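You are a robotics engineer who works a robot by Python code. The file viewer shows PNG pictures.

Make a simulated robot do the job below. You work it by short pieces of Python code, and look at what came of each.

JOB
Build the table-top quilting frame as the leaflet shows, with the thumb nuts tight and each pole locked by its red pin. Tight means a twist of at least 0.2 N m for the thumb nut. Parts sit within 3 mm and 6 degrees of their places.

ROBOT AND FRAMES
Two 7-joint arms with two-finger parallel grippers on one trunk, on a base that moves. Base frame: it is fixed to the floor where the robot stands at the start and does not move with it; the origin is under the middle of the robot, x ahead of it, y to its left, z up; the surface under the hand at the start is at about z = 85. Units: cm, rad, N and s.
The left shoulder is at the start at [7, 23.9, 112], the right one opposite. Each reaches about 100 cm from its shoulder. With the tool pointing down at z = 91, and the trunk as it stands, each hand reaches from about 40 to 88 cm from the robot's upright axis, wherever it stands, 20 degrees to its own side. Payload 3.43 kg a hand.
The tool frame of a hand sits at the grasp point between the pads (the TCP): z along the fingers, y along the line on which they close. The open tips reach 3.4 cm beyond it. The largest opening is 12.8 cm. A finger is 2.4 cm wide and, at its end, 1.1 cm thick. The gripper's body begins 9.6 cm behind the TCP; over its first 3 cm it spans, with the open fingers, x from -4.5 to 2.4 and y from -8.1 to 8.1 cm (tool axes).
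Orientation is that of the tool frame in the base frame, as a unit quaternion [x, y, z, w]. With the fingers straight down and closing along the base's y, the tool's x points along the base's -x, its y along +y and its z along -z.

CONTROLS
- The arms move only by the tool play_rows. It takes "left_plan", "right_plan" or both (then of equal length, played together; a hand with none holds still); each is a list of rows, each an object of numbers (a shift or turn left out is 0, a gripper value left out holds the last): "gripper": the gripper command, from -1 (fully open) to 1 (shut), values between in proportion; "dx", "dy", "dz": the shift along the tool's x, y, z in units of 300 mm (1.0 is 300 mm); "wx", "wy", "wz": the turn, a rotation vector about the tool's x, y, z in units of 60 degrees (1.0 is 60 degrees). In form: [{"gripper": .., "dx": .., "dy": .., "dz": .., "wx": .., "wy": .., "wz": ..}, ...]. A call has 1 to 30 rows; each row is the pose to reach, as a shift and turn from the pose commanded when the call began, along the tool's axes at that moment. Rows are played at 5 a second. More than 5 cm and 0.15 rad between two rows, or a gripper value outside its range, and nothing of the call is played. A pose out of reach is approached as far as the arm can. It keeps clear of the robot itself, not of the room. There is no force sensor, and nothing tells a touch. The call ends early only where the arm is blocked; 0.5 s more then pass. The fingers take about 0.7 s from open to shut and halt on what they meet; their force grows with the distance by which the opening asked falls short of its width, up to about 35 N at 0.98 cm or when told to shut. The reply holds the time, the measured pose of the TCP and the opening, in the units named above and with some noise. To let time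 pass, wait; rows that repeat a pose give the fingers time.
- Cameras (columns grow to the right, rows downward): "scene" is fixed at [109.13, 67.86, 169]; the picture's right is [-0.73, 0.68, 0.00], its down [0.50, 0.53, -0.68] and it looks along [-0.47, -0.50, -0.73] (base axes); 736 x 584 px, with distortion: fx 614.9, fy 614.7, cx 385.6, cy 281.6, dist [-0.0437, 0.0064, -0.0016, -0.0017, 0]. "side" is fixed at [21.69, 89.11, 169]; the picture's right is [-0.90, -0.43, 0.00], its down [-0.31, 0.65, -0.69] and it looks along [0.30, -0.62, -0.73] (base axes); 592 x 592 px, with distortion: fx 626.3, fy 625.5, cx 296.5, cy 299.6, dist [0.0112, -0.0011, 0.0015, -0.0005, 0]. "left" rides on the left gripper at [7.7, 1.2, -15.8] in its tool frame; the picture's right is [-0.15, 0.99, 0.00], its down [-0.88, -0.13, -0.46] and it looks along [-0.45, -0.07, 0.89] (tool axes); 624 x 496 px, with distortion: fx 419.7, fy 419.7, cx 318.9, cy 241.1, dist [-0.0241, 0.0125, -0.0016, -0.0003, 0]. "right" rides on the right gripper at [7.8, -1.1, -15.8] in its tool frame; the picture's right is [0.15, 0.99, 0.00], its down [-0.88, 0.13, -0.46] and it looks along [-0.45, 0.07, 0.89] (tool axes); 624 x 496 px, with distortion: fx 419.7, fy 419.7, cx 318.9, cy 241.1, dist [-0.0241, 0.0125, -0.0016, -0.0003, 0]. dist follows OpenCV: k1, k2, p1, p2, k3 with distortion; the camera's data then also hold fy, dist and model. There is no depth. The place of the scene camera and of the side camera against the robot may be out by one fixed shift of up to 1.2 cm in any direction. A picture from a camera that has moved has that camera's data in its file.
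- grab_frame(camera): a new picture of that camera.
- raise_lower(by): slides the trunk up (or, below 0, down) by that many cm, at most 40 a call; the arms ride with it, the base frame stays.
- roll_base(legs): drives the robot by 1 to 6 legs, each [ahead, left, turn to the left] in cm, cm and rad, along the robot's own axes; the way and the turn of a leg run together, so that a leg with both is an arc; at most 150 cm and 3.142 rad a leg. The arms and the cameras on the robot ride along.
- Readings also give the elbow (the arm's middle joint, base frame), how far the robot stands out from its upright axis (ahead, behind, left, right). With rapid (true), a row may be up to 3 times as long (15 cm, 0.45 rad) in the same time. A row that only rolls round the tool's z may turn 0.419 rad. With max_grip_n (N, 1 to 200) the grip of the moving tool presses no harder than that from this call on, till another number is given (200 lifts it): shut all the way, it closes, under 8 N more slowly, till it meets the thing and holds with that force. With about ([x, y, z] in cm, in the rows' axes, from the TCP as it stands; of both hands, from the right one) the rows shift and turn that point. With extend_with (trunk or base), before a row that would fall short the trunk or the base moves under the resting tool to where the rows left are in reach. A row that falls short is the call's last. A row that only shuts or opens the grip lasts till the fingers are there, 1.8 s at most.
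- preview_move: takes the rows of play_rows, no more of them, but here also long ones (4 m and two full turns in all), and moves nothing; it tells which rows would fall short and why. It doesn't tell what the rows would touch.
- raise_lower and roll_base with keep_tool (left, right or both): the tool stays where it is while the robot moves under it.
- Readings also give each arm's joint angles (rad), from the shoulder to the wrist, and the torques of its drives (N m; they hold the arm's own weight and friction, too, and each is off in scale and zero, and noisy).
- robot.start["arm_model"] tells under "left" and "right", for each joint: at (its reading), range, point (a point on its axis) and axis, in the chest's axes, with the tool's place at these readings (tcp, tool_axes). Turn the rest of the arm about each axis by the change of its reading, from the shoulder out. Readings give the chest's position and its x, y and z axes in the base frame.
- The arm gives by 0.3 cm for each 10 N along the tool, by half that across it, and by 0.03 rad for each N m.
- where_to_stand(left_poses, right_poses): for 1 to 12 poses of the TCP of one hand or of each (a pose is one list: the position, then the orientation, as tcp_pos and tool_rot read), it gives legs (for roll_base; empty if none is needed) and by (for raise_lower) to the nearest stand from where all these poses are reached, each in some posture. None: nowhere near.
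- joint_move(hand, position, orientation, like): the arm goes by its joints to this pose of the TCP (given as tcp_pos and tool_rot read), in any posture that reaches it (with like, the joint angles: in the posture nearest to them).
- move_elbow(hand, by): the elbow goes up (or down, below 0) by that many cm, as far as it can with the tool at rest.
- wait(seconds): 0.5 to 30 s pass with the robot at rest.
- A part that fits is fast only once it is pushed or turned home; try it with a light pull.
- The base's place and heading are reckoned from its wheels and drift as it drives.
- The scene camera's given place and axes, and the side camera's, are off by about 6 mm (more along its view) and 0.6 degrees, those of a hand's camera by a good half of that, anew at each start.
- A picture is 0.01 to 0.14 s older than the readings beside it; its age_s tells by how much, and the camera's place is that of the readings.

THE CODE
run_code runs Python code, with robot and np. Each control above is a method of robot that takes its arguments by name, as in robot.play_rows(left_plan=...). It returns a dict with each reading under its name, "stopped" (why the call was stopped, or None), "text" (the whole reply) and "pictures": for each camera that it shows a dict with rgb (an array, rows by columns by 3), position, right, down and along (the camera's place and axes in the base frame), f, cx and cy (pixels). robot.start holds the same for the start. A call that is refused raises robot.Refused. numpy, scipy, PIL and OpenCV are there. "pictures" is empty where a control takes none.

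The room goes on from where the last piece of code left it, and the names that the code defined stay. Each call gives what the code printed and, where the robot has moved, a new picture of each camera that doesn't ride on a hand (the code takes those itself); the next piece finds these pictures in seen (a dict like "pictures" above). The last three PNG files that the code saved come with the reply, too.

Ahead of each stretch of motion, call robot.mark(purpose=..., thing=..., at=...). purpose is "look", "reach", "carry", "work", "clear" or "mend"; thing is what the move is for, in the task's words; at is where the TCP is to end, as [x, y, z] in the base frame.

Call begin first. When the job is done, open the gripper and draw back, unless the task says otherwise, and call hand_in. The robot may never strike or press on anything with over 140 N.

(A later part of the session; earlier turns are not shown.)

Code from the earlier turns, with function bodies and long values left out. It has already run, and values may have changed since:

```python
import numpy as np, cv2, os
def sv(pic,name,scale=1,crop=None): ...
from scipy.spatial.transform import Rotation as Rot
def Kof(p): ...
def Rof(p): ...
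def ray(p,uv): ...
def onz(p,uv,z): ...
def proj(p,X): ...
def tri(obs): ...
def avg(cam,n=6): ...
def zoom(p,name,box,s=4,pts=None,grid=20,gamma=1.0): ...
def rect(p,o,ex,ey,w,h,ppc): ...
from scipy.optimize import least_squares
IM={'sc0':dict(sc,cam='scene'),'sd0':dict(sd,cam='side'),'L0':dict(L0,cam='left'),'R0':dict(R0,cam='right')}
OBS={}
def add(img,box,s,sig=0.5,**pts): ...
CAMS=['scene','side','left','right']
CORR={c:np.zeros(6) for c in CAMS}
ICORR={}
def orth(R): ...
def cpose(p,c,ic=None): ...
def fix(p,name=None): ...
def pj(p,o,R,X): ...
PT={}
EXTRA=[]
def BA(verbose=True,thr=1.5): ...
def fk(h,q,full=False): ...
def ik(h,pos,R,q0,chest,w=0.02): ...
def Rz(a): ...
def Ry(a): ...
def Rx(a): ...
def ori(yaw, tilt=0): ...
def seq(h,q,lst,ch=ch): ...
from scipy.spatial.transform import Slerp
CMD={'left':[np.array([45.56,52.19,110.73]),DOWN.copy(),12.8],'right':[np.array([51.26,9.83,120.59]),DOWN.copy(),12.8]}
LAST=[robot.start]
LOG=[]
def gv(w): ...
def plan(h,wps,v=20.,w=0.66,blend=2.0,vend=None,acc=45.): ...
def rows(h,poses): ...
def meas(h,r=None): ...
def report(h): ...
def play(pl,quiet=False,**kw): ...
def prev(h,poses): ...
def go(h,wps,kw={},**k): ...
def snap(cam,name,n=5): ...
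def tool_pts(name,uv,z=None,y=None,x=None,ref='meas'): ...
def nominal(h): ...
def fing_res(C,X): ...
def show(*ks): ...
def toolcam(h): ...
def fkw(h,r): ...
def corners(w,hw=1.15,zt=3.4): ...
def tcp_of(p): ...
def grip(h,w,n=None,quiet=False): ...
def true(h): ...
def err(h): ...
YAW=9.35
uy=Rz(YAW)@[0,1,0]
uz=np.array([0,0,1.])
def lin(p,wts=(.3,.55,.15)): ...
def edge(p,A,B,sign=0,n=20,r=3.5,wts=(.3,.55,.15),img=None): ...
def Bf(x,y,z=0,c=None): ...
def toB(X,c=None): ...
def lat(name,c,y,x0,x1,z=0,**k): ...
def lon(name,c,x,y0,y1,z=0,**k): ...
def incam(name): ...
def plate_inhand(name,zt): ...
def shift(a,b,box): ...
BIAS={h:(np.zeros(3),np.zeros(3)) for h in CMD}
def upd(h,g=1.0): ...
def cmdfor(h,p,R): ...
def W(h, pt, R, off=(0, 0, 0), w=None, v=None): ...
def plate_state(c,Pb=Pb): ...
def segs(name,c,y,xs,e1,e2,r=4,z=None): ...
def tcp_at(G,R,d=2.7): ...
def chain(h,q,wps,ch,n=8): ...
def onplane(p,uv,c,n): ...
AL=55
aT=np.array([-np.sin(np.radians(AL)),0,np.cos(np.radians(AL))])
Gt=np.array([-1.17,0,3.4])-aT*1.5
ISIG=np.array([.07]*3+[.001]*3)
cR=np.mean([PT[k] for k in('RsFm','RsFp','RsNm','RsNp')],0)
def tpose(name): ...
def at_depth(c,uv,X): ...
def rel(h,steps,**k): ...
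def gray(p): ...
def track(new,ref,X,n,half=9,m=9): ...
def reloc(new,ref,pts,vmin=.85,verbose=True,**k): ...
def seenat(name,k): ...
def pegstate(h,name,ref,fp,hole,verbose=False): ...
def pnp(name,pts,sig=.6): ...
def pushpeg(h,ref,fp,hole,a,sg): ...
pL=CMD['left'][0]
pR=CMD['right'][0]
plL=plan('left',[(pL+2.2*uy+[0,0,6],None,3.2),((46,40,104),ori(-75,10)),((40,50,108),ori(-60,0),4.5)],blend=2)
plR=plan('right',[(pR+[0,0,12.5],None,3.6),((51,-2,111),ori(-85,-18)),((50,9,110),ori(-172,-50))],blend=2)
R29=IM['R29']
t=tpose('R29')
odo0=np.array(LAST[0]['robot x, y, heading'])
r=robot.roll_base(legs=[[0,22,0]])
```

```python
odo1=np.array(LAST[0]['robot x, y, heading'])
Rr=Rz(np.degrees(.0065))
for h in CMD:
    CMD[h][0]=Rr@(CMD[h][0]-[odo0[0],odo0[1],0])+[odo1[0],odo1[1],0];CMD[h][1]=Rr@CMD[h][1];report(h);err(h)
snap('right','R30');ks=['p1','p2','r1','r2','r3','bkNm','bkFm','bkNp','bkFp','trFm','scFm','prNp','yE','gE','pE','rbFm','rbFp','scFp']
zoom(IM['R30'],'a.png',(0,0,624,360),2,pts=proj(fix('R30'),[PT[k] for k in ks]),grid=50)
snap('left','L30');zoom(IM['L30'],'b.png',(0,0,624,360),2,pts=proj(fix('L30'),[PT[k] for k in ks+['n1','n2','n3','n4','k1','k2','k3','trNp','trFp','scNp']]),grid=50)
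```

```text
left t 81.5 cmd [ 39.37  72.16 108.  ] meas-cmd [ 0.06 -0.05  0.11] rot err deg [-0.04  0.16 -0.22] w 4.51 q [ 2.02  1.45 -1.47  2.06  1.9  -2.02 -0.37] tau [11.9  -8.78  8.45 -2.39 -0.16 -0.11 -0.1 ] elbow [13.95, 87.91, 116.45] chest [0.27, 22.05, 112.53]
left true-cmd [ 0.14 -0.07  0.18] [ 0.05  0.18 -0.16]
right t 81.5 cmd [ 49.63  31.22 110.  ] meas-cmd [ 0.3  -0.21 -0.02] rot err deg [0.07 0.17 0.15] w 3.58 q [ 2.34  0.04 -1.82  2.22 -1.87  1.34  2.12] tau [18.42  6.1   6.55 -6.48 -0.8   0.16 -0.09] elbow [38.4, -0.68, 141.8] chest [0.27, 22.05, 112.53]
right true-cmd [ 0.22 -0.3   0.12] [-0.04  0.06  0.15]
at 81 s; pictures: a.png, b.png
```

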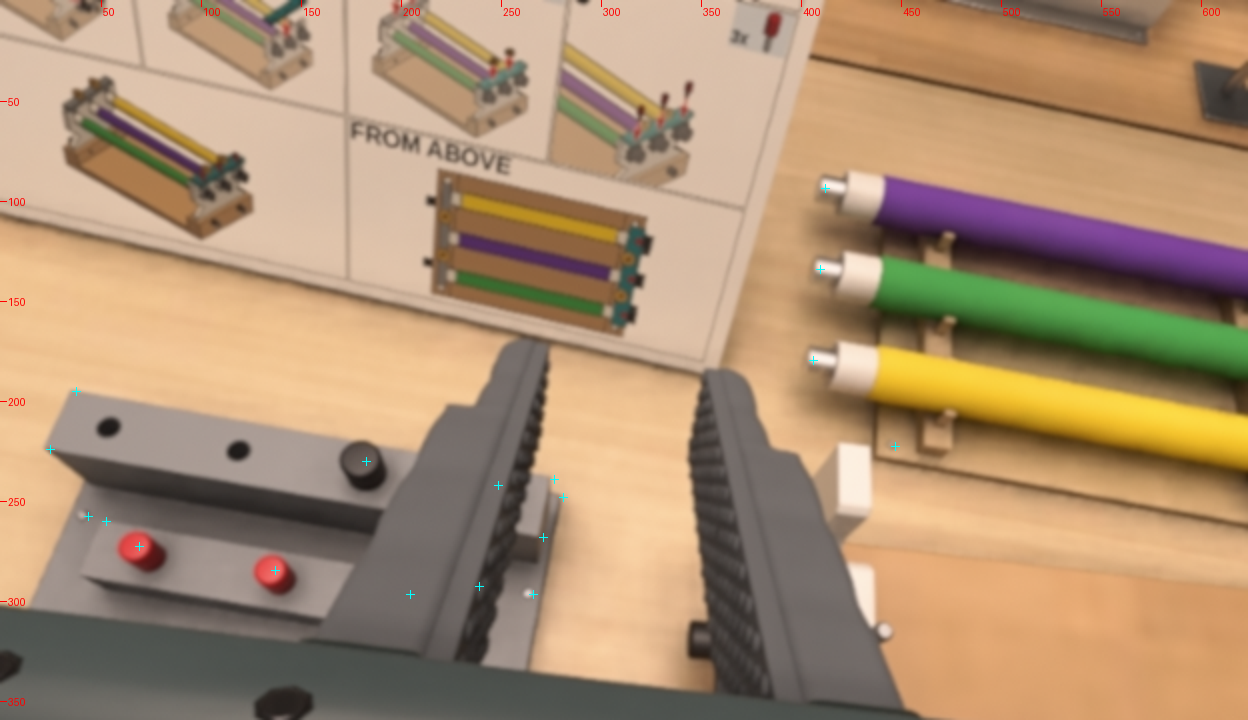

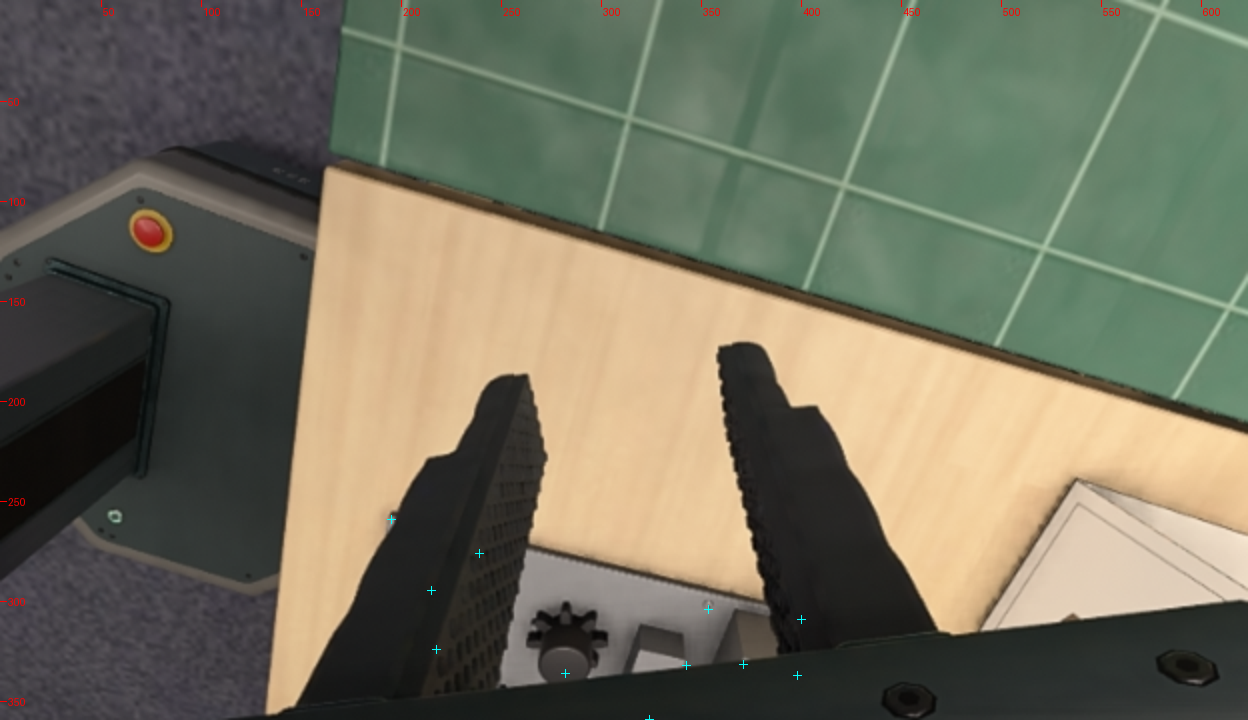

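```python
EP=np.zeros(4);EC=np.array([50,15,0.])
def cpose(p,c,ic=None,ep=None):
    R=orth(Rof(p)); o=np.array(p['position'],float)
    if p.get('ep'):
        e=EP if ep is None else ep;Q=Rz(np.degrees(e[3]));o=Q@(o-EC)+EC+e[:3];R=R@Q.T
    if ic is not None: c=c+ic
    return o+c[:3]@R, Rot.from_rotvec(c[3:]).as_matrix().T@R
def fix(p,name=None):
    if isinstance(p,str): name=p;p=IM[p]
    o,R=cpose(p,CORR[p['cam']],ICORR.get(name))
    return dict(p,position=o,right=R[0],down=R[1],along=R[2],ep=0)
_snap=snap
def snap(cam,name,n=5):
    p=_snap(cam,name,n);ICORR.pop(name,None)
    if cam in CMD:p['ep']=1
    return p
IM['R30']['ep']=IM['L30']['ep']=1
def BA(verbose=True,thr=1.5):
    names=[k for k,v in OBS.items() if len(v)>=2]
    imgs=[i for i in IM if IM[i]['cam'] in('left','right') and any(i in OBS[n] for n in names)]
    X0=np.array([PT[n] if n in PT else tri([(fix(i),o[:2]) for i,o in OBS[n].items()])[0] for n in names])
    x0=np.r_[np.concatenate([CORR[c] for c in CAMS]),EP,np.concatenate([ICORR.get(i,np.zeros(6)) for i in imgs]),X0.ravel()]
    by={i:[(j,)+OBS[n][i] for j,n in enumerate(names) if i in OBS[n]] for i in IM}
    by={i:np.array(v) for i,v in by.items() if v}
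    csig=np.r_[[.8]*3,[.008]*3,[.8]*3,[.008]*3,[.25]*3,[.005]*3,[.25]*3,[.005]*3,.4,.4,.05,.006];n0=28;n1=n0+6*len(imgs)
    def un(x): return {c:x[6*i:6*i+6] for i,c in enumerate(CAMS)},x[24:28],{n:x[n0+6*i:n0+6+6*i] for i,n in enumerate(imgs)},x[n1:].reshape(-1,3)
    def f(x,det=False):
        C,E,IC,X=un(x);out=[x[:n0]/csig,(x[n0:n1].reshape(-1,6)/ISIG).ravel()];D={}
        for i,a in by.items():
            o,R=cpose(IM[i],C[IM[i]['cam']],IC.get(i),E)
            e=pj(IM[i],o,R,X[a[:,0].astype(int)])-a[:,1:3];D[i]=e
            r=e/a[:,3:4]; r=r/(1+(r/3)**2)**.25
            out.append(r.ravel())
        for g in EXTRA: out.append(np.ravel(g(C,dict(zip(names,X)))))
        return D if det else np.concatenate(out)
    s=least_squares(f,x0,x_scale='jac',method='lm')
    C,E,IC,X=un(s.x);CORR.update(C);ICORR.update(IC);PT.update(dict(zip(names,X)));EP[:]=E
    D=f(s.x,True)
    if verbose:
        print('drift',E[:3],np.degrees(E[3]))
        for k,c in enumerate(CAMS): print(c,C[c][:3],np.degrees(C[c][3:]))
        for i,e in D.items():
            bad=[(names[int(j)],np.round(q,1).tolist()) for j,q in zip(by[i][:,0],e) if np.abs(q).max()>thr]
            if bad or i in list(D)[-3:]:print(i,'rms %.2f'%np.sqrt((e**2).mean()),bad,(IC[i][:3],np.degrees(IC[i][3:])) if i in IC else '')
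add('R30',(0,0),2,p2=(361,460),r3=(135,546),r2=(271,570),bkFp=(71,391),bkNp=(45,449),scFp=(83,515),scFm=(529,594),bkFm=(549,477),rbNp=(81,576),prNp=(893,446),sig=.6)
BA()
def play(pl,quiet=False,**kw):
    n=max(len(v) for v in pl.values())
    pl={h:v+[v[-1]]*(n-len(v)) for h,v in pl.items()}
    k=int(np.ceil(n/30))
    while True:
        cuts=np.linspace(0,n,k+1).round().astype(int)
        if all(Rot.from_matrix((CMD[h][1] if a==0 else v[a-1][1]).T@x[1]).magnitude()<3.05 for h,v in pl.items() for a,b in zip(cuts[:-1],cuts[1:]) for x in v[a:b]):break
        k+=1
    for a,b in zip(cuts[:-1],cuts[1:]):
        R_={h+'_plan':rows(h,v[a:b]) for h,v in pl.items()}
        pv=robot.preview_move(**R_)
        if 'every row is in reach' not in pv['text']:raise RuntimeError(pv['text'])
        r=robot.play_rows(**R_,**kw);LAST[0]=r
        for h,v in pl.items(): CMD[h]=list(v[b-1])
        LOG.append(({h:list(CMD[h]) for h in CMD},{k_:v_ for k_,v_ in r.items() if k_!='pictures'}))
        if r['stopped']:
            print('STOPPED',r['stopped']);print(r['text']);raise RuntimeError('stopped')
    if not quiet:
        for h in pl:report(h)
    return r
def fitbias(name,g=1.,rot=False):
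    t=tpose(name);h=IM[name]['cam'];c=IM[name]['cmd'];b=t[0]-c[0];w=np.degrees(Rot.from_matrix(t[1]@c[1].T).as_rotvec())
    BIAS[h]=(BIAS[h][0]*(1-g)+g*b,w if rot else np.array([0,0,np.degrees(EP[3])]));print(name,'fit-cmd',b,w)
fitbias('R30')
RpR=ori(-175,-55);g2=PT['p2'].copy()
go('right',[W('right',g2+[-1.5,-1,9],RpR,Gt),W('right',g2+[-.8,0,4.5],RpR,Gt,w=3.2)],blend=2)
snap('right','R31');zoom(IM['R31'],'a.png',(0,100,624,370),2.2,pts=proj(fix('R31'),[PT[k] for k in ks]),grid=50)
```

```text
drift [ 0.01 -0.19 -0.01] -0.05043953585323729
scene [ 0.99 -0.22  0.43] [0.69 0.11 0.29]
side [-0.43  0.48 -0.42] [-0.03 -0.02 -0.18]
left [ 0.08  0.14 -0.1 ] [0.07 0.3  0.06]
right [0.36 0.29 0.25] [ 0.2   0.15 -0.22]
sc0 rms 0.37 [('yE', [2.2, -0.1])] 
sd10 rms 0.48 [('gE', [-1.0, 1.5])] 
L13 rms 0.44 [] (array([ 0.07, -0.12, -0.05]), array([0.02, 0.02, 0.02]))
R29 rms 0.63 [('gE', [1.1, -1.7])] (array([ 0.04, -0.  ,  0.01]), array([ 0.02, -0.01, -0.  ]))
R30 rms 0.20 [] (array([0.  , 0.01, 0.01]), array([-0.,  0.,  0.]))
R30 fit-cmd [ 0.24 -0.5   0.1 ] [-0.04  0.06  0.1 ]
right t 83.4 cmd [51.94 42.13 97.55] meas-cmd [ 0.09 -0.26 -0.08] rot err deg [0.16 0.18 0.08] w 3.28 q [ 2.06 -0.3  -1.95  1.95 -2.11  1.49  2.3 ] tau [20.09  9.04  7.   -4.38 -0.94  0.34 -0.08] elbow [42.83, 13.75, 130.44] chest [0.48, 22.2, 112.39]
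at 83 s; pictures: scene, side, a.png
```

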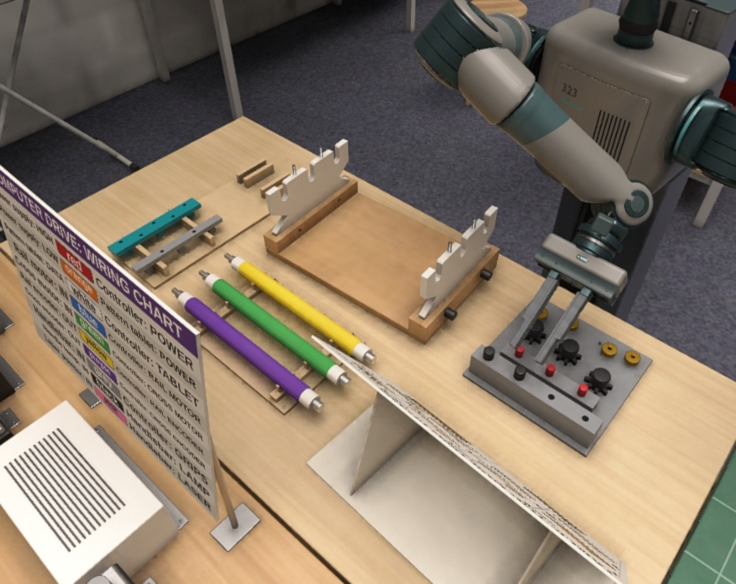

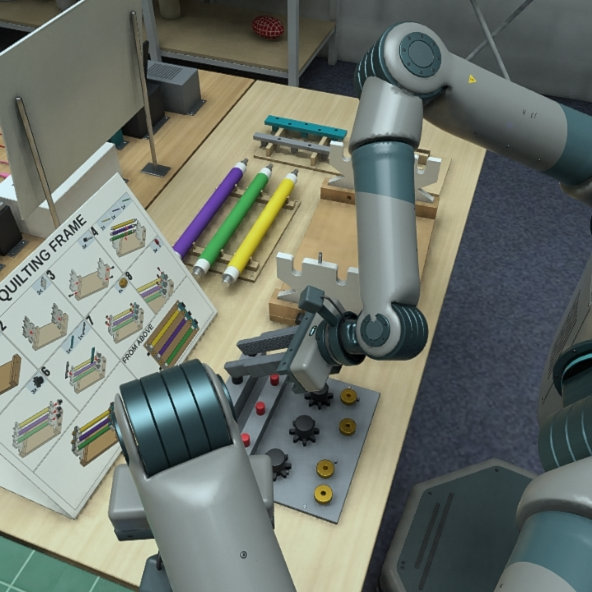

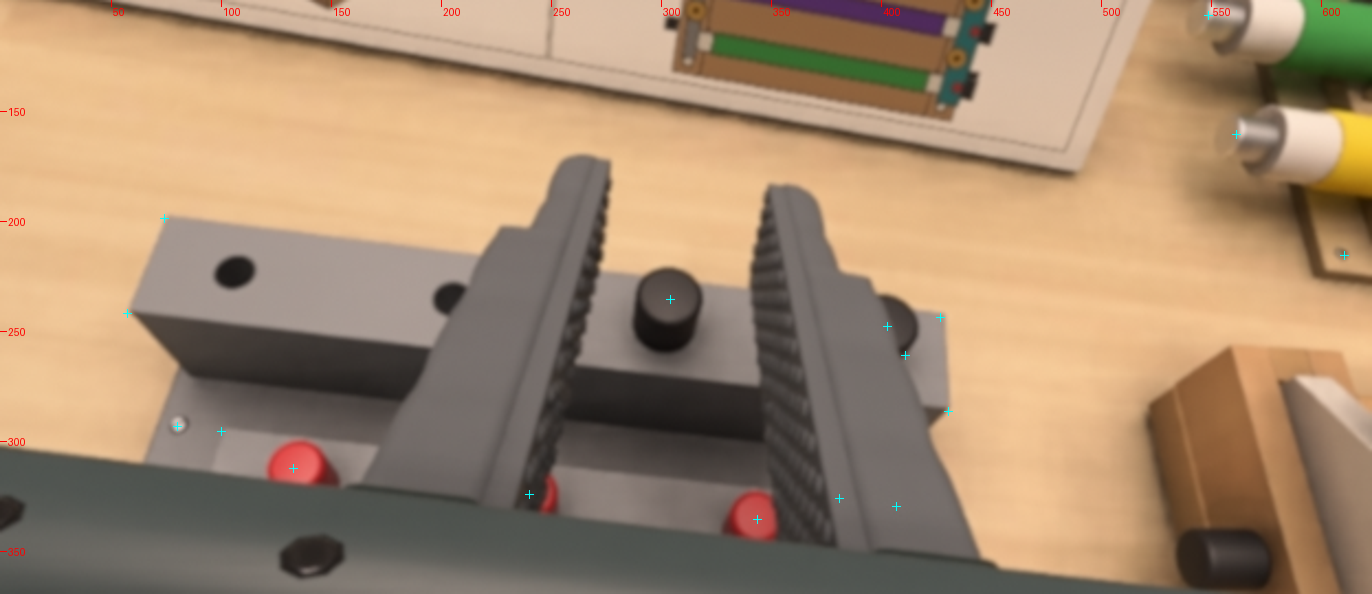

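```python
add('R31',(0,100),2.2,p2=(669,296),bkFp=(166,215),bkNp=(130,311),scFp=(178,424),bkFm=(944,312),bkNm=(949,409),prNp=(1342,256),sig=.6)
pnp('R31',[(PT[k],OBS[k]['R31'][:2]) for k in OBS if 'R31' in OBS[k]]);fitbias('R31')
g2=at_depth(fix('R31'),OBS['p2']['R31'][:2],PT['p2'])
go('right',[W('right',g2+[0,0,1.8],RpR,Gt,v=10),W('right',g2,RpR,Gt,v=5)],blend=.6)
snap('right','R32')
reloc('R32','R31',[(g2,uz),(seenat('R31','bkNp'),uz),(seenat('R31','bkFp'),uz),(seenat('R31','scFp'),uz),(seenat('R31','bkFm'),uz),(onz(fix('R31'),(106.5,223),89.9),uz)],vmin=.8)
t=tpose('R32');ht=(g2-t[0])@t[1];print('head top in tool',ht,'fit-cmd',t[0]-CMD['right'][0])
zoom(IM['R32'],'a.png',(230,140,410,300),5,pts=proj(fix('R32'),g2))
```

```text
pnp R31 [-0.02  0.07 -0.04] [-0.01  0.02 -0.01] [[0.8, 0.5], [0.1, 0.0], [-0.3, -0.3], [-1.4, 1.5], [-0.4, -0.4], [0.1, 0.3], [0.9, -0.8]]
R31 fit-cmd [ 0.16 -0.5   0.06] [-0.02  0.19 -0.01]
right t 84.6 cmd [52.83 42.18 93.09] meas-cmd [ 0.17 -0.21  0.02] rot err deg [0.07 0.03 0.03] w 3.28 q [ 1.92 -0.3  -1.97  1.92 -2.23  1.55  2.29] tau [21.16  6.65  8.21 -3.13 -0.88  0.31  0.  ] elbow [45.4, 13.63, 125.02] chest [0.44, 22.24, 112.18]
reloc R32 5 pts; corr [ 0.02  0.09 -0.01] [-0.02 -0.05  0.  ] res [[1.6, -0.1], [-0.1, -0.2], [-0.0, 0.1], [-0.4, 0.1], [0.0, 0.1]]
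head top in tool [-0.01  0.04  2.49] fit-cmd [ 0.24 -0.46  0.1 ]
at 85 s; pictures: scene, side, a.png
```

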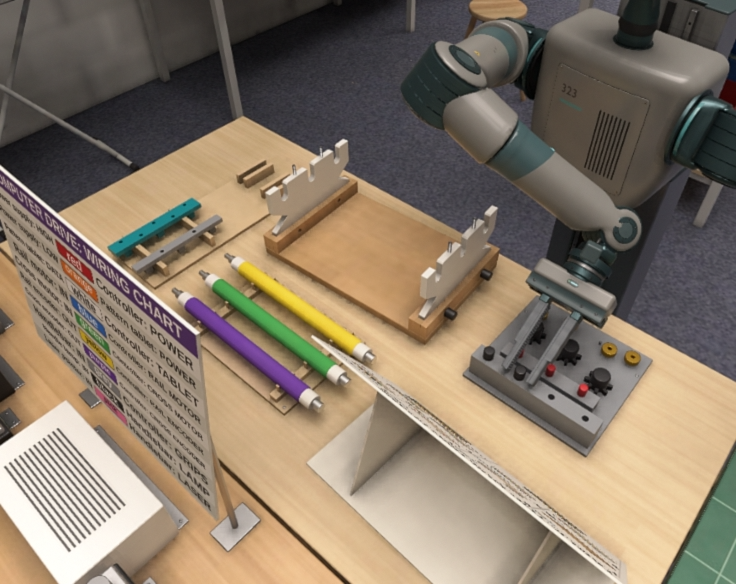

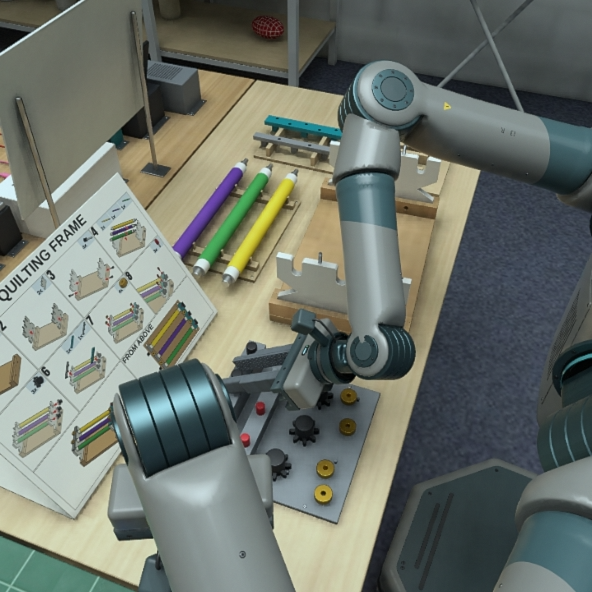

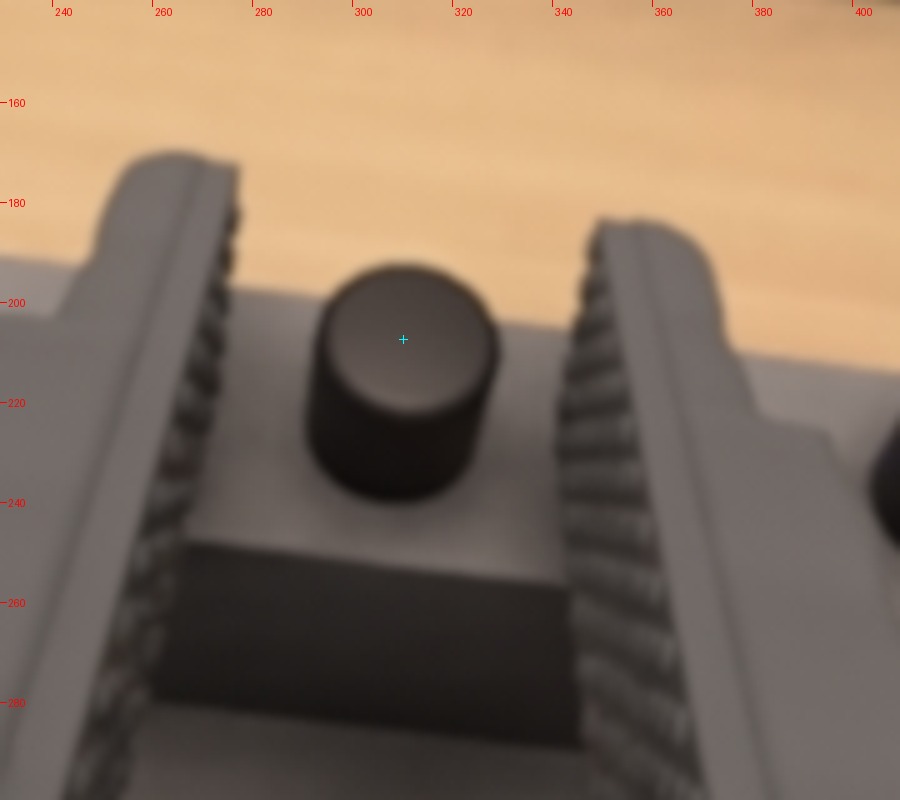

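```python
grip('right',0,quiet=True)
Hd=np.array([-.01,0,2.49]);Tp=Hd+5.6*aT;RiR=ori(YAW+90,90-AL)
cRn=cR+[.02,-.2,-.05];hRF=Bf(6,-1.9,-1.27,cRn);hRN=Bf(-6,-1.9,-1.27,cRn)
BIAS['right']=(np.array([.0,-.45,.08]),np.zeros(3))
def mid(Ra,Rb,t):return Slerp([0,1],Rot.from_matrix([Ra,Rb]))(t).as_matrix()
def carry_peg(g,hole):
    return plan('right',[(CMD['right'][0]+[0,0,7.5],None,0,10),W('right',(54,31,109),mid(RpR,RiR,.1),Hd),W('right',(54,18,110),mid(RpR,RiR,.35),Hd),W('right',Bf(0,-3.5,0,hole)*[1,1,0]+[0,0,107.5],RiR,Tp),W('right',Bf(0,-2.6,3,hole),RiR,Tp),W('right',Bf(0,-1.3,0,hole),RiR,Tp,v=8)],blend=1.5)
robot.mark(purpose='carry',thing='black peg',at=[59,-16.5,90.6])
pl=carry_peg(g2,hRF)
print(np.array([p+R@Tp for p,R,_ in pl]).round(1).tolist())
play({'right':pl})
snap('right','R33');sv(IM['R33'],'a.png',2)
zoom(IM['R33'],'b.png',(270,185,340,295),9,gamma=.7,grid=10,pts=np.r_[proj(fix('R33'),[hRF]),proj(toolcam('right'),[Hd,Tp])])
```

```text
[[54.9, 42.4, 87.5], [54.9, 42.4, 89.5], [54.9, 42.3, 91.4], [54.8, 42.0, 93.2], [54.6, 40.5, 95.3], [54.2, 37.8, 97.9], [53.7, 35.1, 100.5], [53.3, 32.3, 102.9], [52.9, 29.4, 103.7], [52.6, 26.6, 104.2], [52.3, 23.7, 104.7], [52.1, 20.8, 105.2], [52.3, 17.6, 105.3], [52.7, 14.2, 105.3], [53.2, 10.8, 105.5], [53.7, 7.4, 105.6], [54.3, 4.0, 105.8], [55.0, 0.5, 106.0], [55.7, -2.9, 106.3], [56.5, -6.4, 106.6], [57.4, -10.0, 106.9], [58.3, -13.6, 107.2], [59.1, -16.4, 106.5], [59.2, -16.5, 103.0], [59.1, -16.3, 99.1], [59.1, -16.1, 95.2], [59.1, -15.9, 92.4], [59.0, -15.5, 90.8], [58.9, -15.0, 89.3], [58.9, -14.6, 88.5]]
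right t 91.6 cmd [ 60.   -21.56  90.49] meas-cmd [ 0.34 -0.16 -0.17] rot err deg [0.09 0.09 0.37] w 1.58 q [ 1.55  1.13 -1.61  1.33 -0.95  1.5   1.58] tau [21.21  0.38  9.69 -0.62  0.66 -0.22 -0.09] elbow [28.68, -39.06, 111.64] chest [0.44, 22.08, 112.16]
at 92 s; pictures: scene, side, a.png, b.png
```

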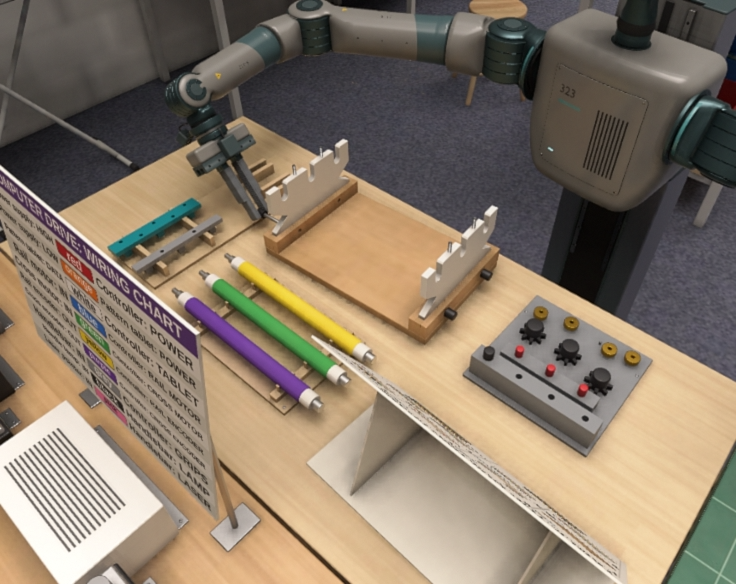

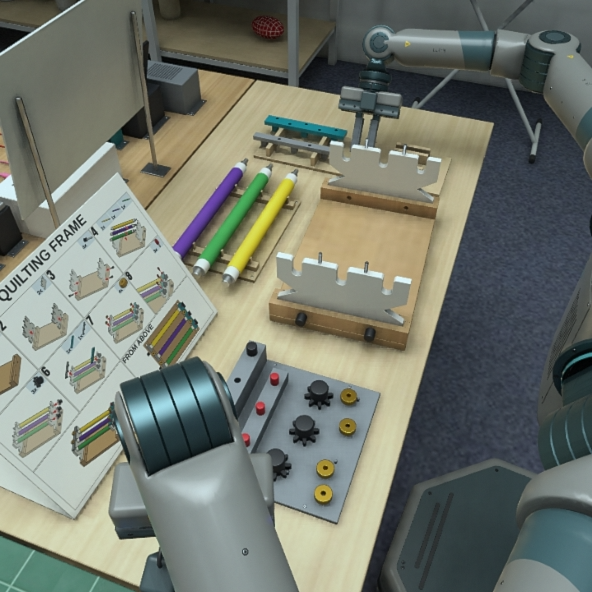

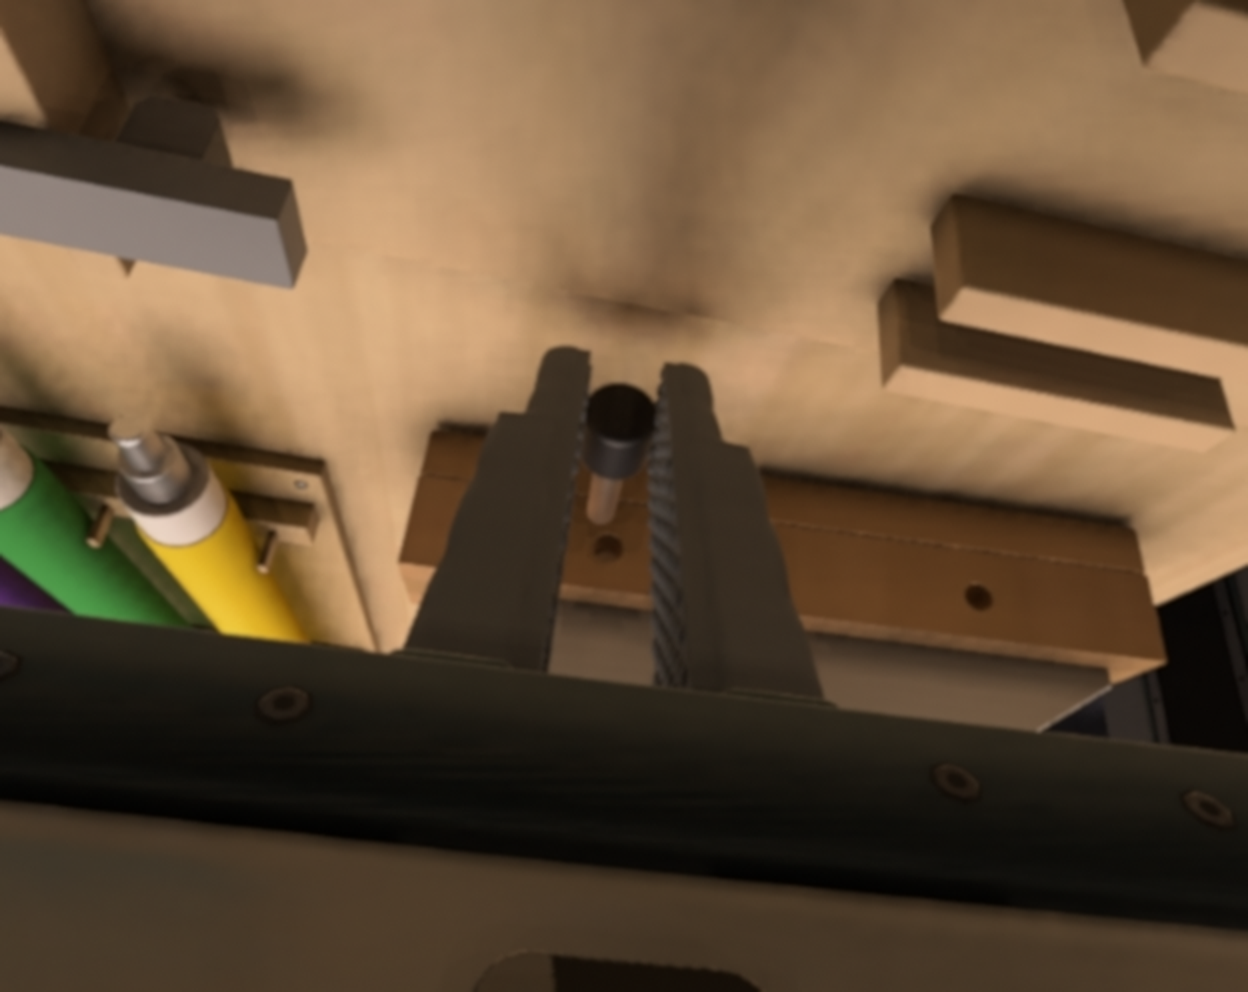

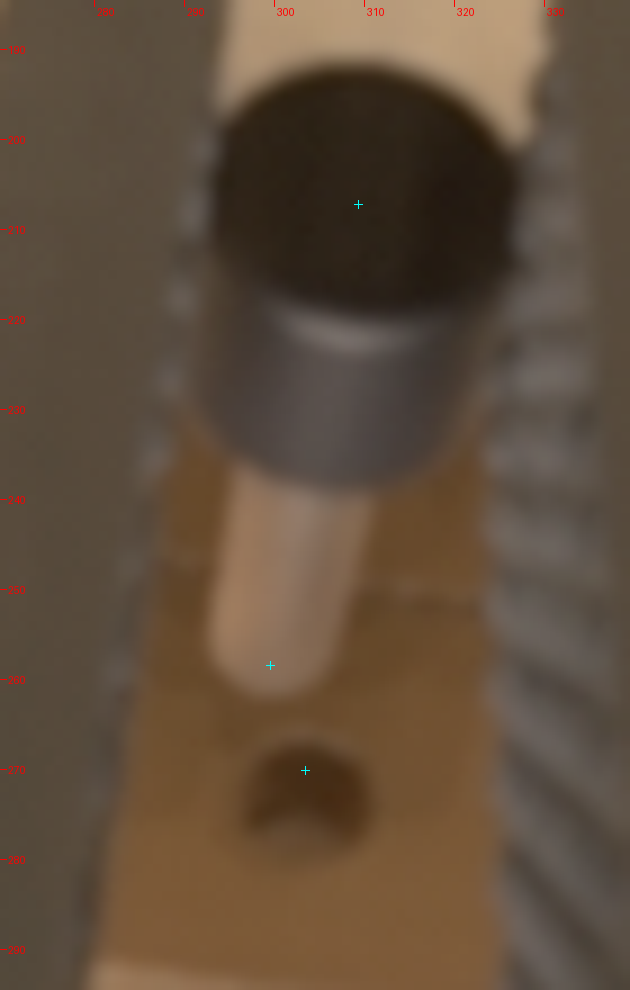

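```python
zoom(IM['R33'],'b.png',(470,240,600,350),7,gamma=.7,grid=10,pts=proj(fix('R33'),[hRN,Bf(-12.3,-1.9,0,cRn)]))
def pnp(name,pts,sig=.6,ps=.08,rs=.001):
    p=IM[name];Xs=np.array([x for x,_ in pts]);U=np.array([u for _,u in pts],float)
    def f(x):
        o,R=cpose(p,CORR[p['cam']],x);r=(pj(p,o,R,Xs)-U)/sig;return np.r_[x/np.array([ps]*3+[rs]*3),(r/(1+(r/2)**2)**.25).ravel()]
    x=least_squares(f,np.zeros(6),x_scale=[.1]*3+[.001]*3).x;ICORR[name]=x;print('pnp',name,x[:3],np.degrees(x[3:]),np.round(proj(fix(name),Xs)-U,1).tolist())
def blob(name,uv,r=10,dark=True):
    G=lin(IM[name]);u,v=int(round(uv[0])),int(round(uv[1]));A=cv2.resize(G[v-r:v+r+1,u-r:u+r+1],None,fx=8,fy=8,interpolation=cv2.INTER_CUBIC)
    if not dark:A=-A
    bg=np.median(np.r_[A[0],A[-1],A[:,0],A[:,-1]]);th=(bg+np.percentile(A,4))/2
    n,lab,st,ce=cv2.connectedComponentsWithStats((A<th).astype(np.uint8));i=1+np.argmin(np.linalg.norm(ce[1:]-A.shape[0]/2,axis=1)-.3*np.sqrt(st[1:,4]))
    return (ce[i]+.5)/8-.5+[u-r,v-r],round(2*np.sqrt(st[i,4]/np.pi)/8,1)
uN=blob('R33',(489,298),11);print(uN,blob('R33',(303,274),10))
pnp('R33',[(hRF,(303.4,273.7)),(hRN,uN[0])],.4,.15,.002)
c=toolcam('right');Hd=onplane(c,(309.8,206.9),Hd,aT);Tp=onplane(c,(299.4,256.0),Tp,aT);print(Hd,Tp,(Tp-Hd)/np.linalg.norm(Tp-Hd))
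hole=onplane(fix('R33'),(303.4,273.7),hRF,uy)
t=tpose('R33');a=toB(t[0]+t[1]@Tp,hole);print('tip',a,'head',toB(t[0]+t[1]@Hd,hole))
fp=[(onplane(fix('R33'),uv,hole+d*uy,uy),uy) for uv,d in((uN[0],0),((582,331),0),((564,260),0),((215,217),0),((200,279),0),((555,343),1.3))]
rel('right',[(-a[0],.5,-a[2]),(-a[0],-.3-a[1],-a[2])])
a=pegstate('right','R34','R33',fp,hole,True)
zoom(IM['R34'],'a.png',(270,185,340,295),9,gamma=.7,grid=10,pts=np.r_[proj(fix('R34'),[hole]),proj(toolcam('right'),[Hd,Tp])])
```

```text
(array([488.88, 298.35]), np.float64(13.2)) (array([303.76, 272.72]), np.float64(13.0))
pnp R33 [ 0.01 -0.21 -0.09] [ 0.06  0.01 -0.06] [[-0.1, 0.1], [0.1, -0.2]]
[0.   0.02 2.51] [-4.51 -0.02  5.83] [-0.81 -0.01  0.59]
tip [ 0.43 -1.61 -0.38] head [ 0.43 -7.21 -0.25]
right t 92.8 cmd [ 59.35 -20.34  90.87] meas-cmd [ 0.3  -0.15 -0.13] rot err deg [-0.05 -0.08  0.33] w 1.58 q [ 1.56  1.14 -1.6   1.4  -0.96  1.48  1.62] tau [20.34  0.19  9.91 -0.53  0.79 -0.06 -0.04] elbow [28.15, -39.64, 111.8] chest [0.44, 22.09, 112.16]
reloc R34 6 pts; corr [ 0.09 -0.23 -0.07] [ 0.04  0.02 -0.05] res [[0.0, -0.0], [-0.0, 0.0], [0.1, -0.0], [-0.1, 0.2], [0.0, -0.1], [-0.0, -0.2]]
R34 tip [-0.08 -0.25 -0.04] fit-cmd [ 0.3  -0.7  -0.19] rot [-0.04 -0.09  0.39]
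at 93 s; pictures: scene, side, b.png, a.png
```

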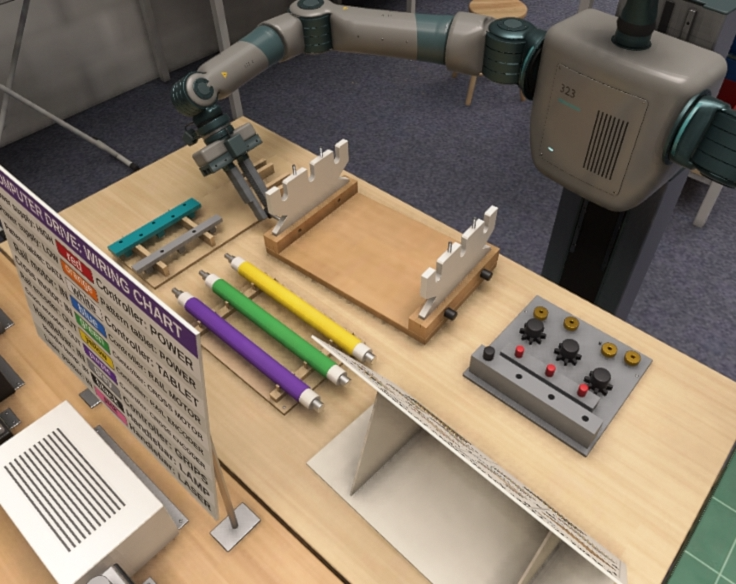

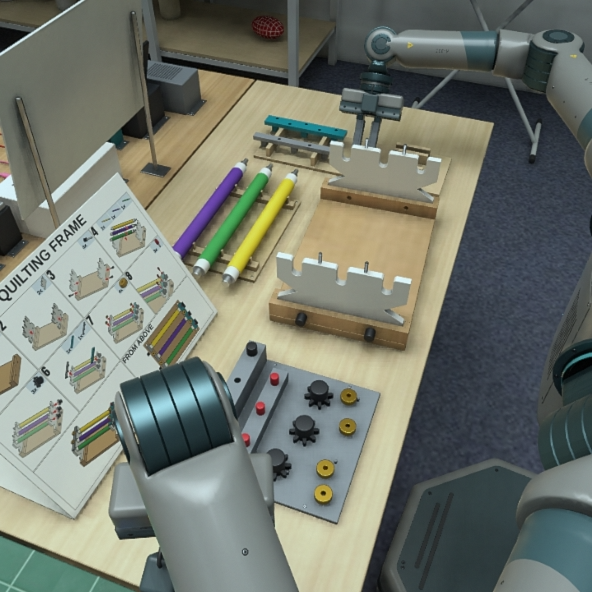

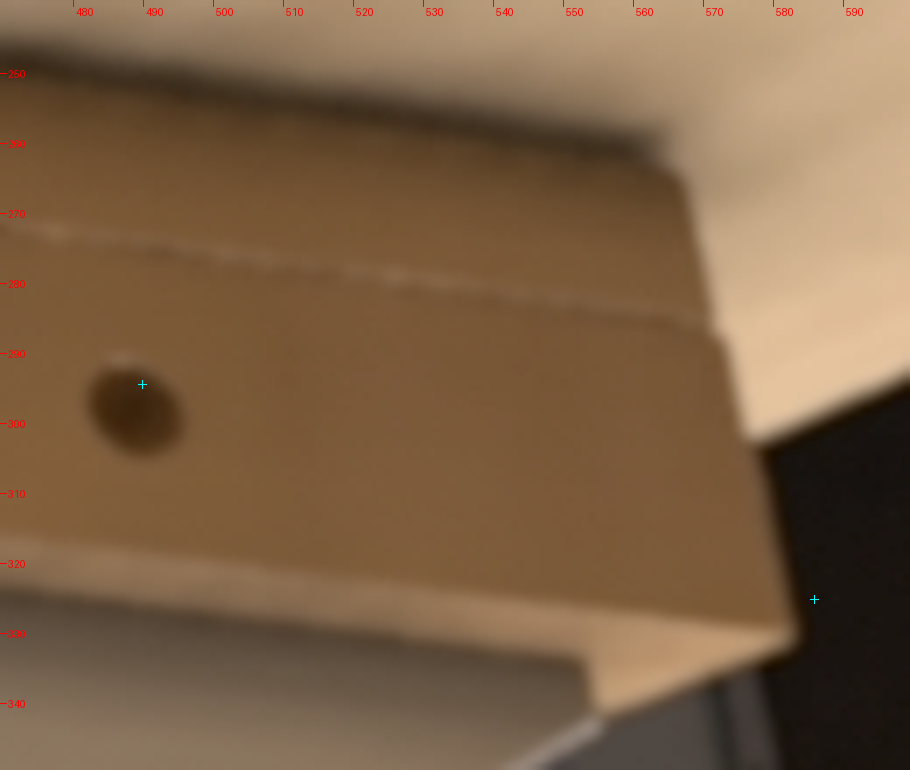

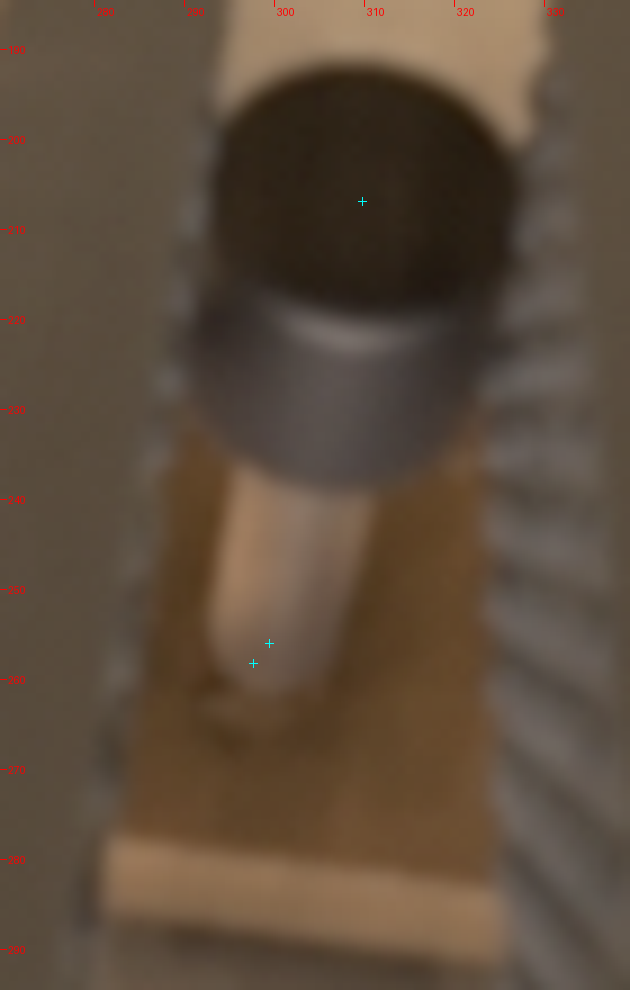

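```python
robot.mark(purpose='work',thing='black peg',at=[58.7,-16.1,90.9])
a=pushpeg('right','R33',fp,hole,a,-1)
zoom(IM['tmp'],'a.png',(260,170,360,300),7,gamma=.7,grid=10)
snap('side','sd35');zoom(IM['sd35'],'c.png',(310,140,450,230),7,grid=10)
```

```text
right t 94.0 cmd [ 59.28 -19.39  90.91] meas-cmd [ 0.29 -0.15 -0.16] rot err deg [-0.06 -0.03  0.17] w 1.58 q [ 1.56  1.14 -1.6   1.42 -0.96  1.46  1.64] tau [20.36  0.84 10.11 -0.36  0.86 -0.16 -0.1 ] elbow [28.44, -39.3, 111.89] chest [0.44, 22.09, 112.16]
tmp tip [-0.05  0.6  -0.04] fit-cmd [ 0.24 -0.8  -0.24] rot [-0.01 -0.06  0.33]
right t 95.1 cmd [ 59.06 -18.11  90.91] meas-cmd [ 0.31 -0.19 -0.14] rot err deg [0.02 0.01 0.35] w 1.58 q [ 1.56  1.14 -1.6   1.46 -0.96  1.44  1.67] tau [20.79 -0.07 10.29 -0.83  1.07 -0.19 -0.12] elbow [28.49, -39.47, 112.02] chest [0.44, 22.08, 112.16]
tmp tip [-0.    1.87 -0.04] fit-cmd [ 0.3  -0.84 -0.23] rot [ 0.01 -0.05  0.38]
right t 96.5 cmd [ 58.71 -15.98  90.91] meas-cmd [ 0.36 -0.48 -0.15] rot err deg [ 0.03 -0.1   0.14] w 1.59 q [ 1.55  1.13 -1.6   1.51 -0.97  1.41  1.72] tau [21.18 -0.23 10.17  1.3   1.27 -0.31  0.  ] elbow [28.57, -39.36, 111.7] chest [0.44, 22.06, 112.16]
tmp tip [ 0.02  3.95 -0.06] fit-cmd [ 0.31 -0.9  -0.25] rot [-0.04 -0.08  0.33]
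at 97 s; pictures: scene, side, a.png, c.png
```

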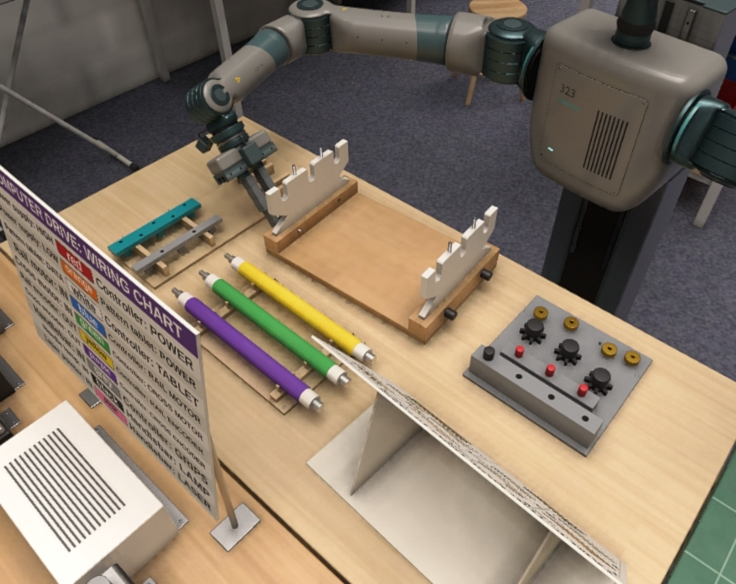

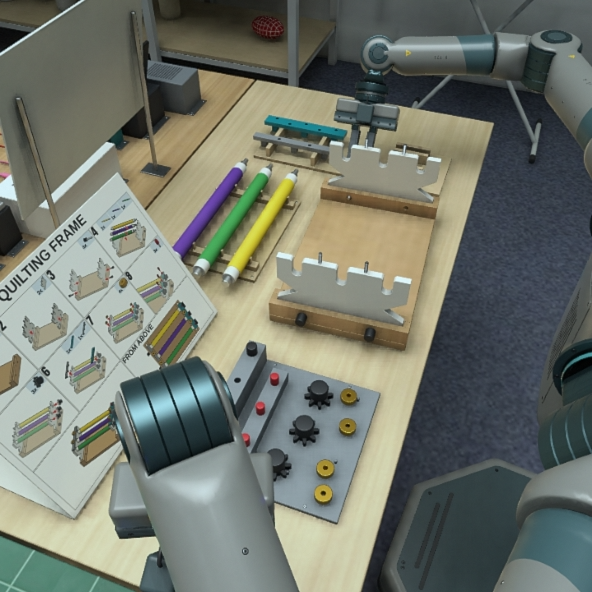

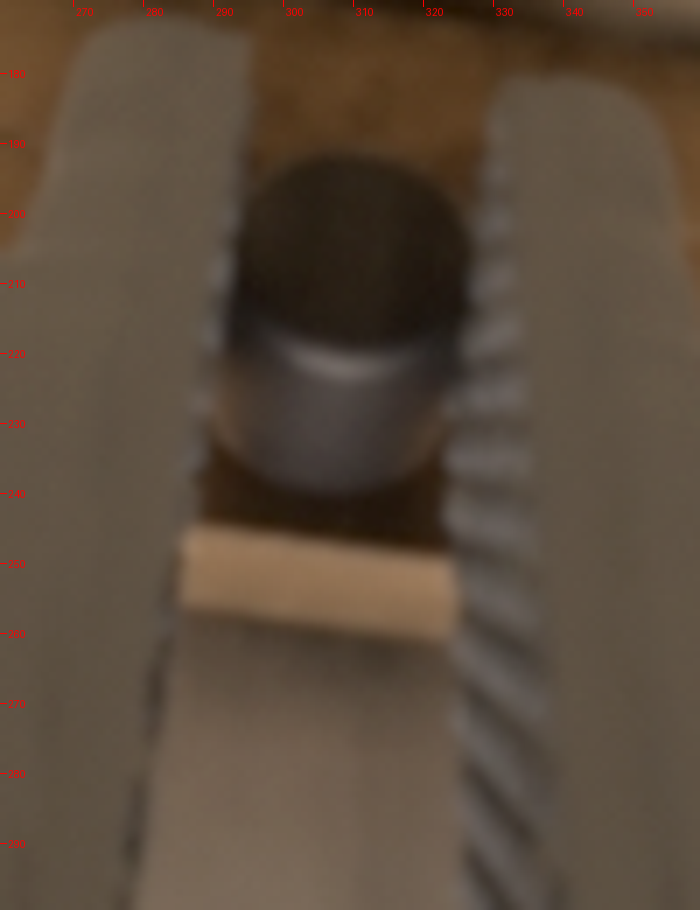

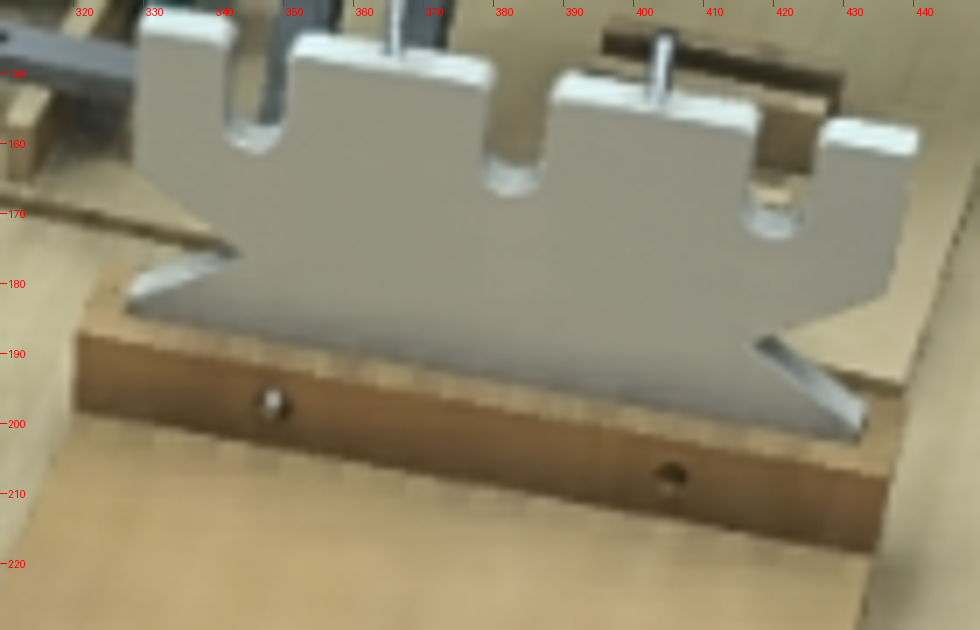

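```python
bR_ins=(np.array([.42,-.72,-.22]),np.array([0,0,.33]))
robot.mark(purpose='clear',thing='black peg',at=[59,-19,108])
grip('right',3.2,quiet=True)
g1=PT['p1'].copy();g1=g1+(g2-PT['p2']);print(g1)
robot.mark(purpose='reach',thing='black peg',at=list(map(float,g1-RpR@Gt)))
BIAS['right']=(np.array([.22,-.47,.08]),np.array([0,0,0.]))
p0=CMD['right'][0]
pl=plan('right',[(p0-2.2*uy+[0,0,4],None,3.2),(p0-2.2*uy+[0,0,19],RiR),W('right',(54,18,108.5),mid(RpR,RiR,.3),Gt),W('right',g1+[-.5,-2,14],mid(RpR,RiR,.05),Gt),W('right',g1+[0,0,3],RpR,Gt),W('right',g1,RpR,Gt,v=6)],blend=1.3)
print(np.array([p+R@[0,0,3.4] for p,R,_ in pl]).round(1).tolist())
play({'right':pl})
snap('right','R36')
reloc('R36','R31',[(g1,uz),(seenat('R31','bkNp'),uz),(seenat('R31','bkFp'),uz),(seenat('R31','bkFm'),uz),(seenat('R31','prNp'),uz),(onz(fix('R31'),(106.5,223),89.9),uz)],vmin=.8)
t=tpose('R36');ht=(g1-t[0])@t[1];print('head top in tool',ht,'fit-cmd',t[0]-CMD['right'][0],shift('R32','R36',(294,188,330,240)))
zoom(IM['R36'],'a.png',(130,100,624,340),2.5,pts=proj(fix('R36'),g1))
```

```text
[55.69 36.11 91.7 ]
[[58.5, -14.7, 89.4], [58.7, -16.0, 92.1], [58.8, -16.2, 95.9], [58.8, -16.2, 99.8], [58.8, -16.2, 103.7], [58.7, -15.6, 106.8], [58.2, -12.9, 107.0], [57.8, -9.8, 107.0], [57.3, -6.8, 106.9], [56.9, -3.8, 106.9], [56.5, -0.7, 106.9], [56.1, 2.4, 107.0], [55.7, 5.5, 107.1], [55.4, 8.6, 107.2], [55.0, 11.7, 107.3], [54.6, 14.8, 107.5], [54.3, 18.0, 107.6], [54.5, 21.7, 107.1], [54.8, 25.4, 106.5], [55.2, 29.2, 105.9], [55.5, 33.0, 105.2], [55.7, 35.0, 102.9], [55.9, 35.7, 99.2], [56.0, 36.3, 96.1], [56.1, 36.5, 94.2], [56.1, 36.6, 93.1], [56.1, 36.6, 91.9], [56.1, 36.6, 91.1]]
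right t 103.1 cmd [53.37 36.4  93.03] meas-cmd [ 0.02 -0.1   0.1 ] rot err deg [0.12 0.03 0.23] w 3.2 q [ 1.88 -0.17 -1.98  2.07 -2.31  1.61  2.3 ] tau [19.54  3.66  6.61 -1.47  0.01 -0.21  0.11] elbow [47.2, 8.43, 123.95] chest [0.37, 22.36, 112.56]
reloc R36 1 pts; corr [ 0.05  0.05 -0.02] [-0.01  0.01  0.01] res [[0.0, 0.0]]
head top in tool [0.02 0.11 2.66] fit-cmd [ 0.13 -0.37  0.18] (array([ 1.12, -2.5 ]), 0.999)
at 103 s; pictures: scene, side, a.png
```

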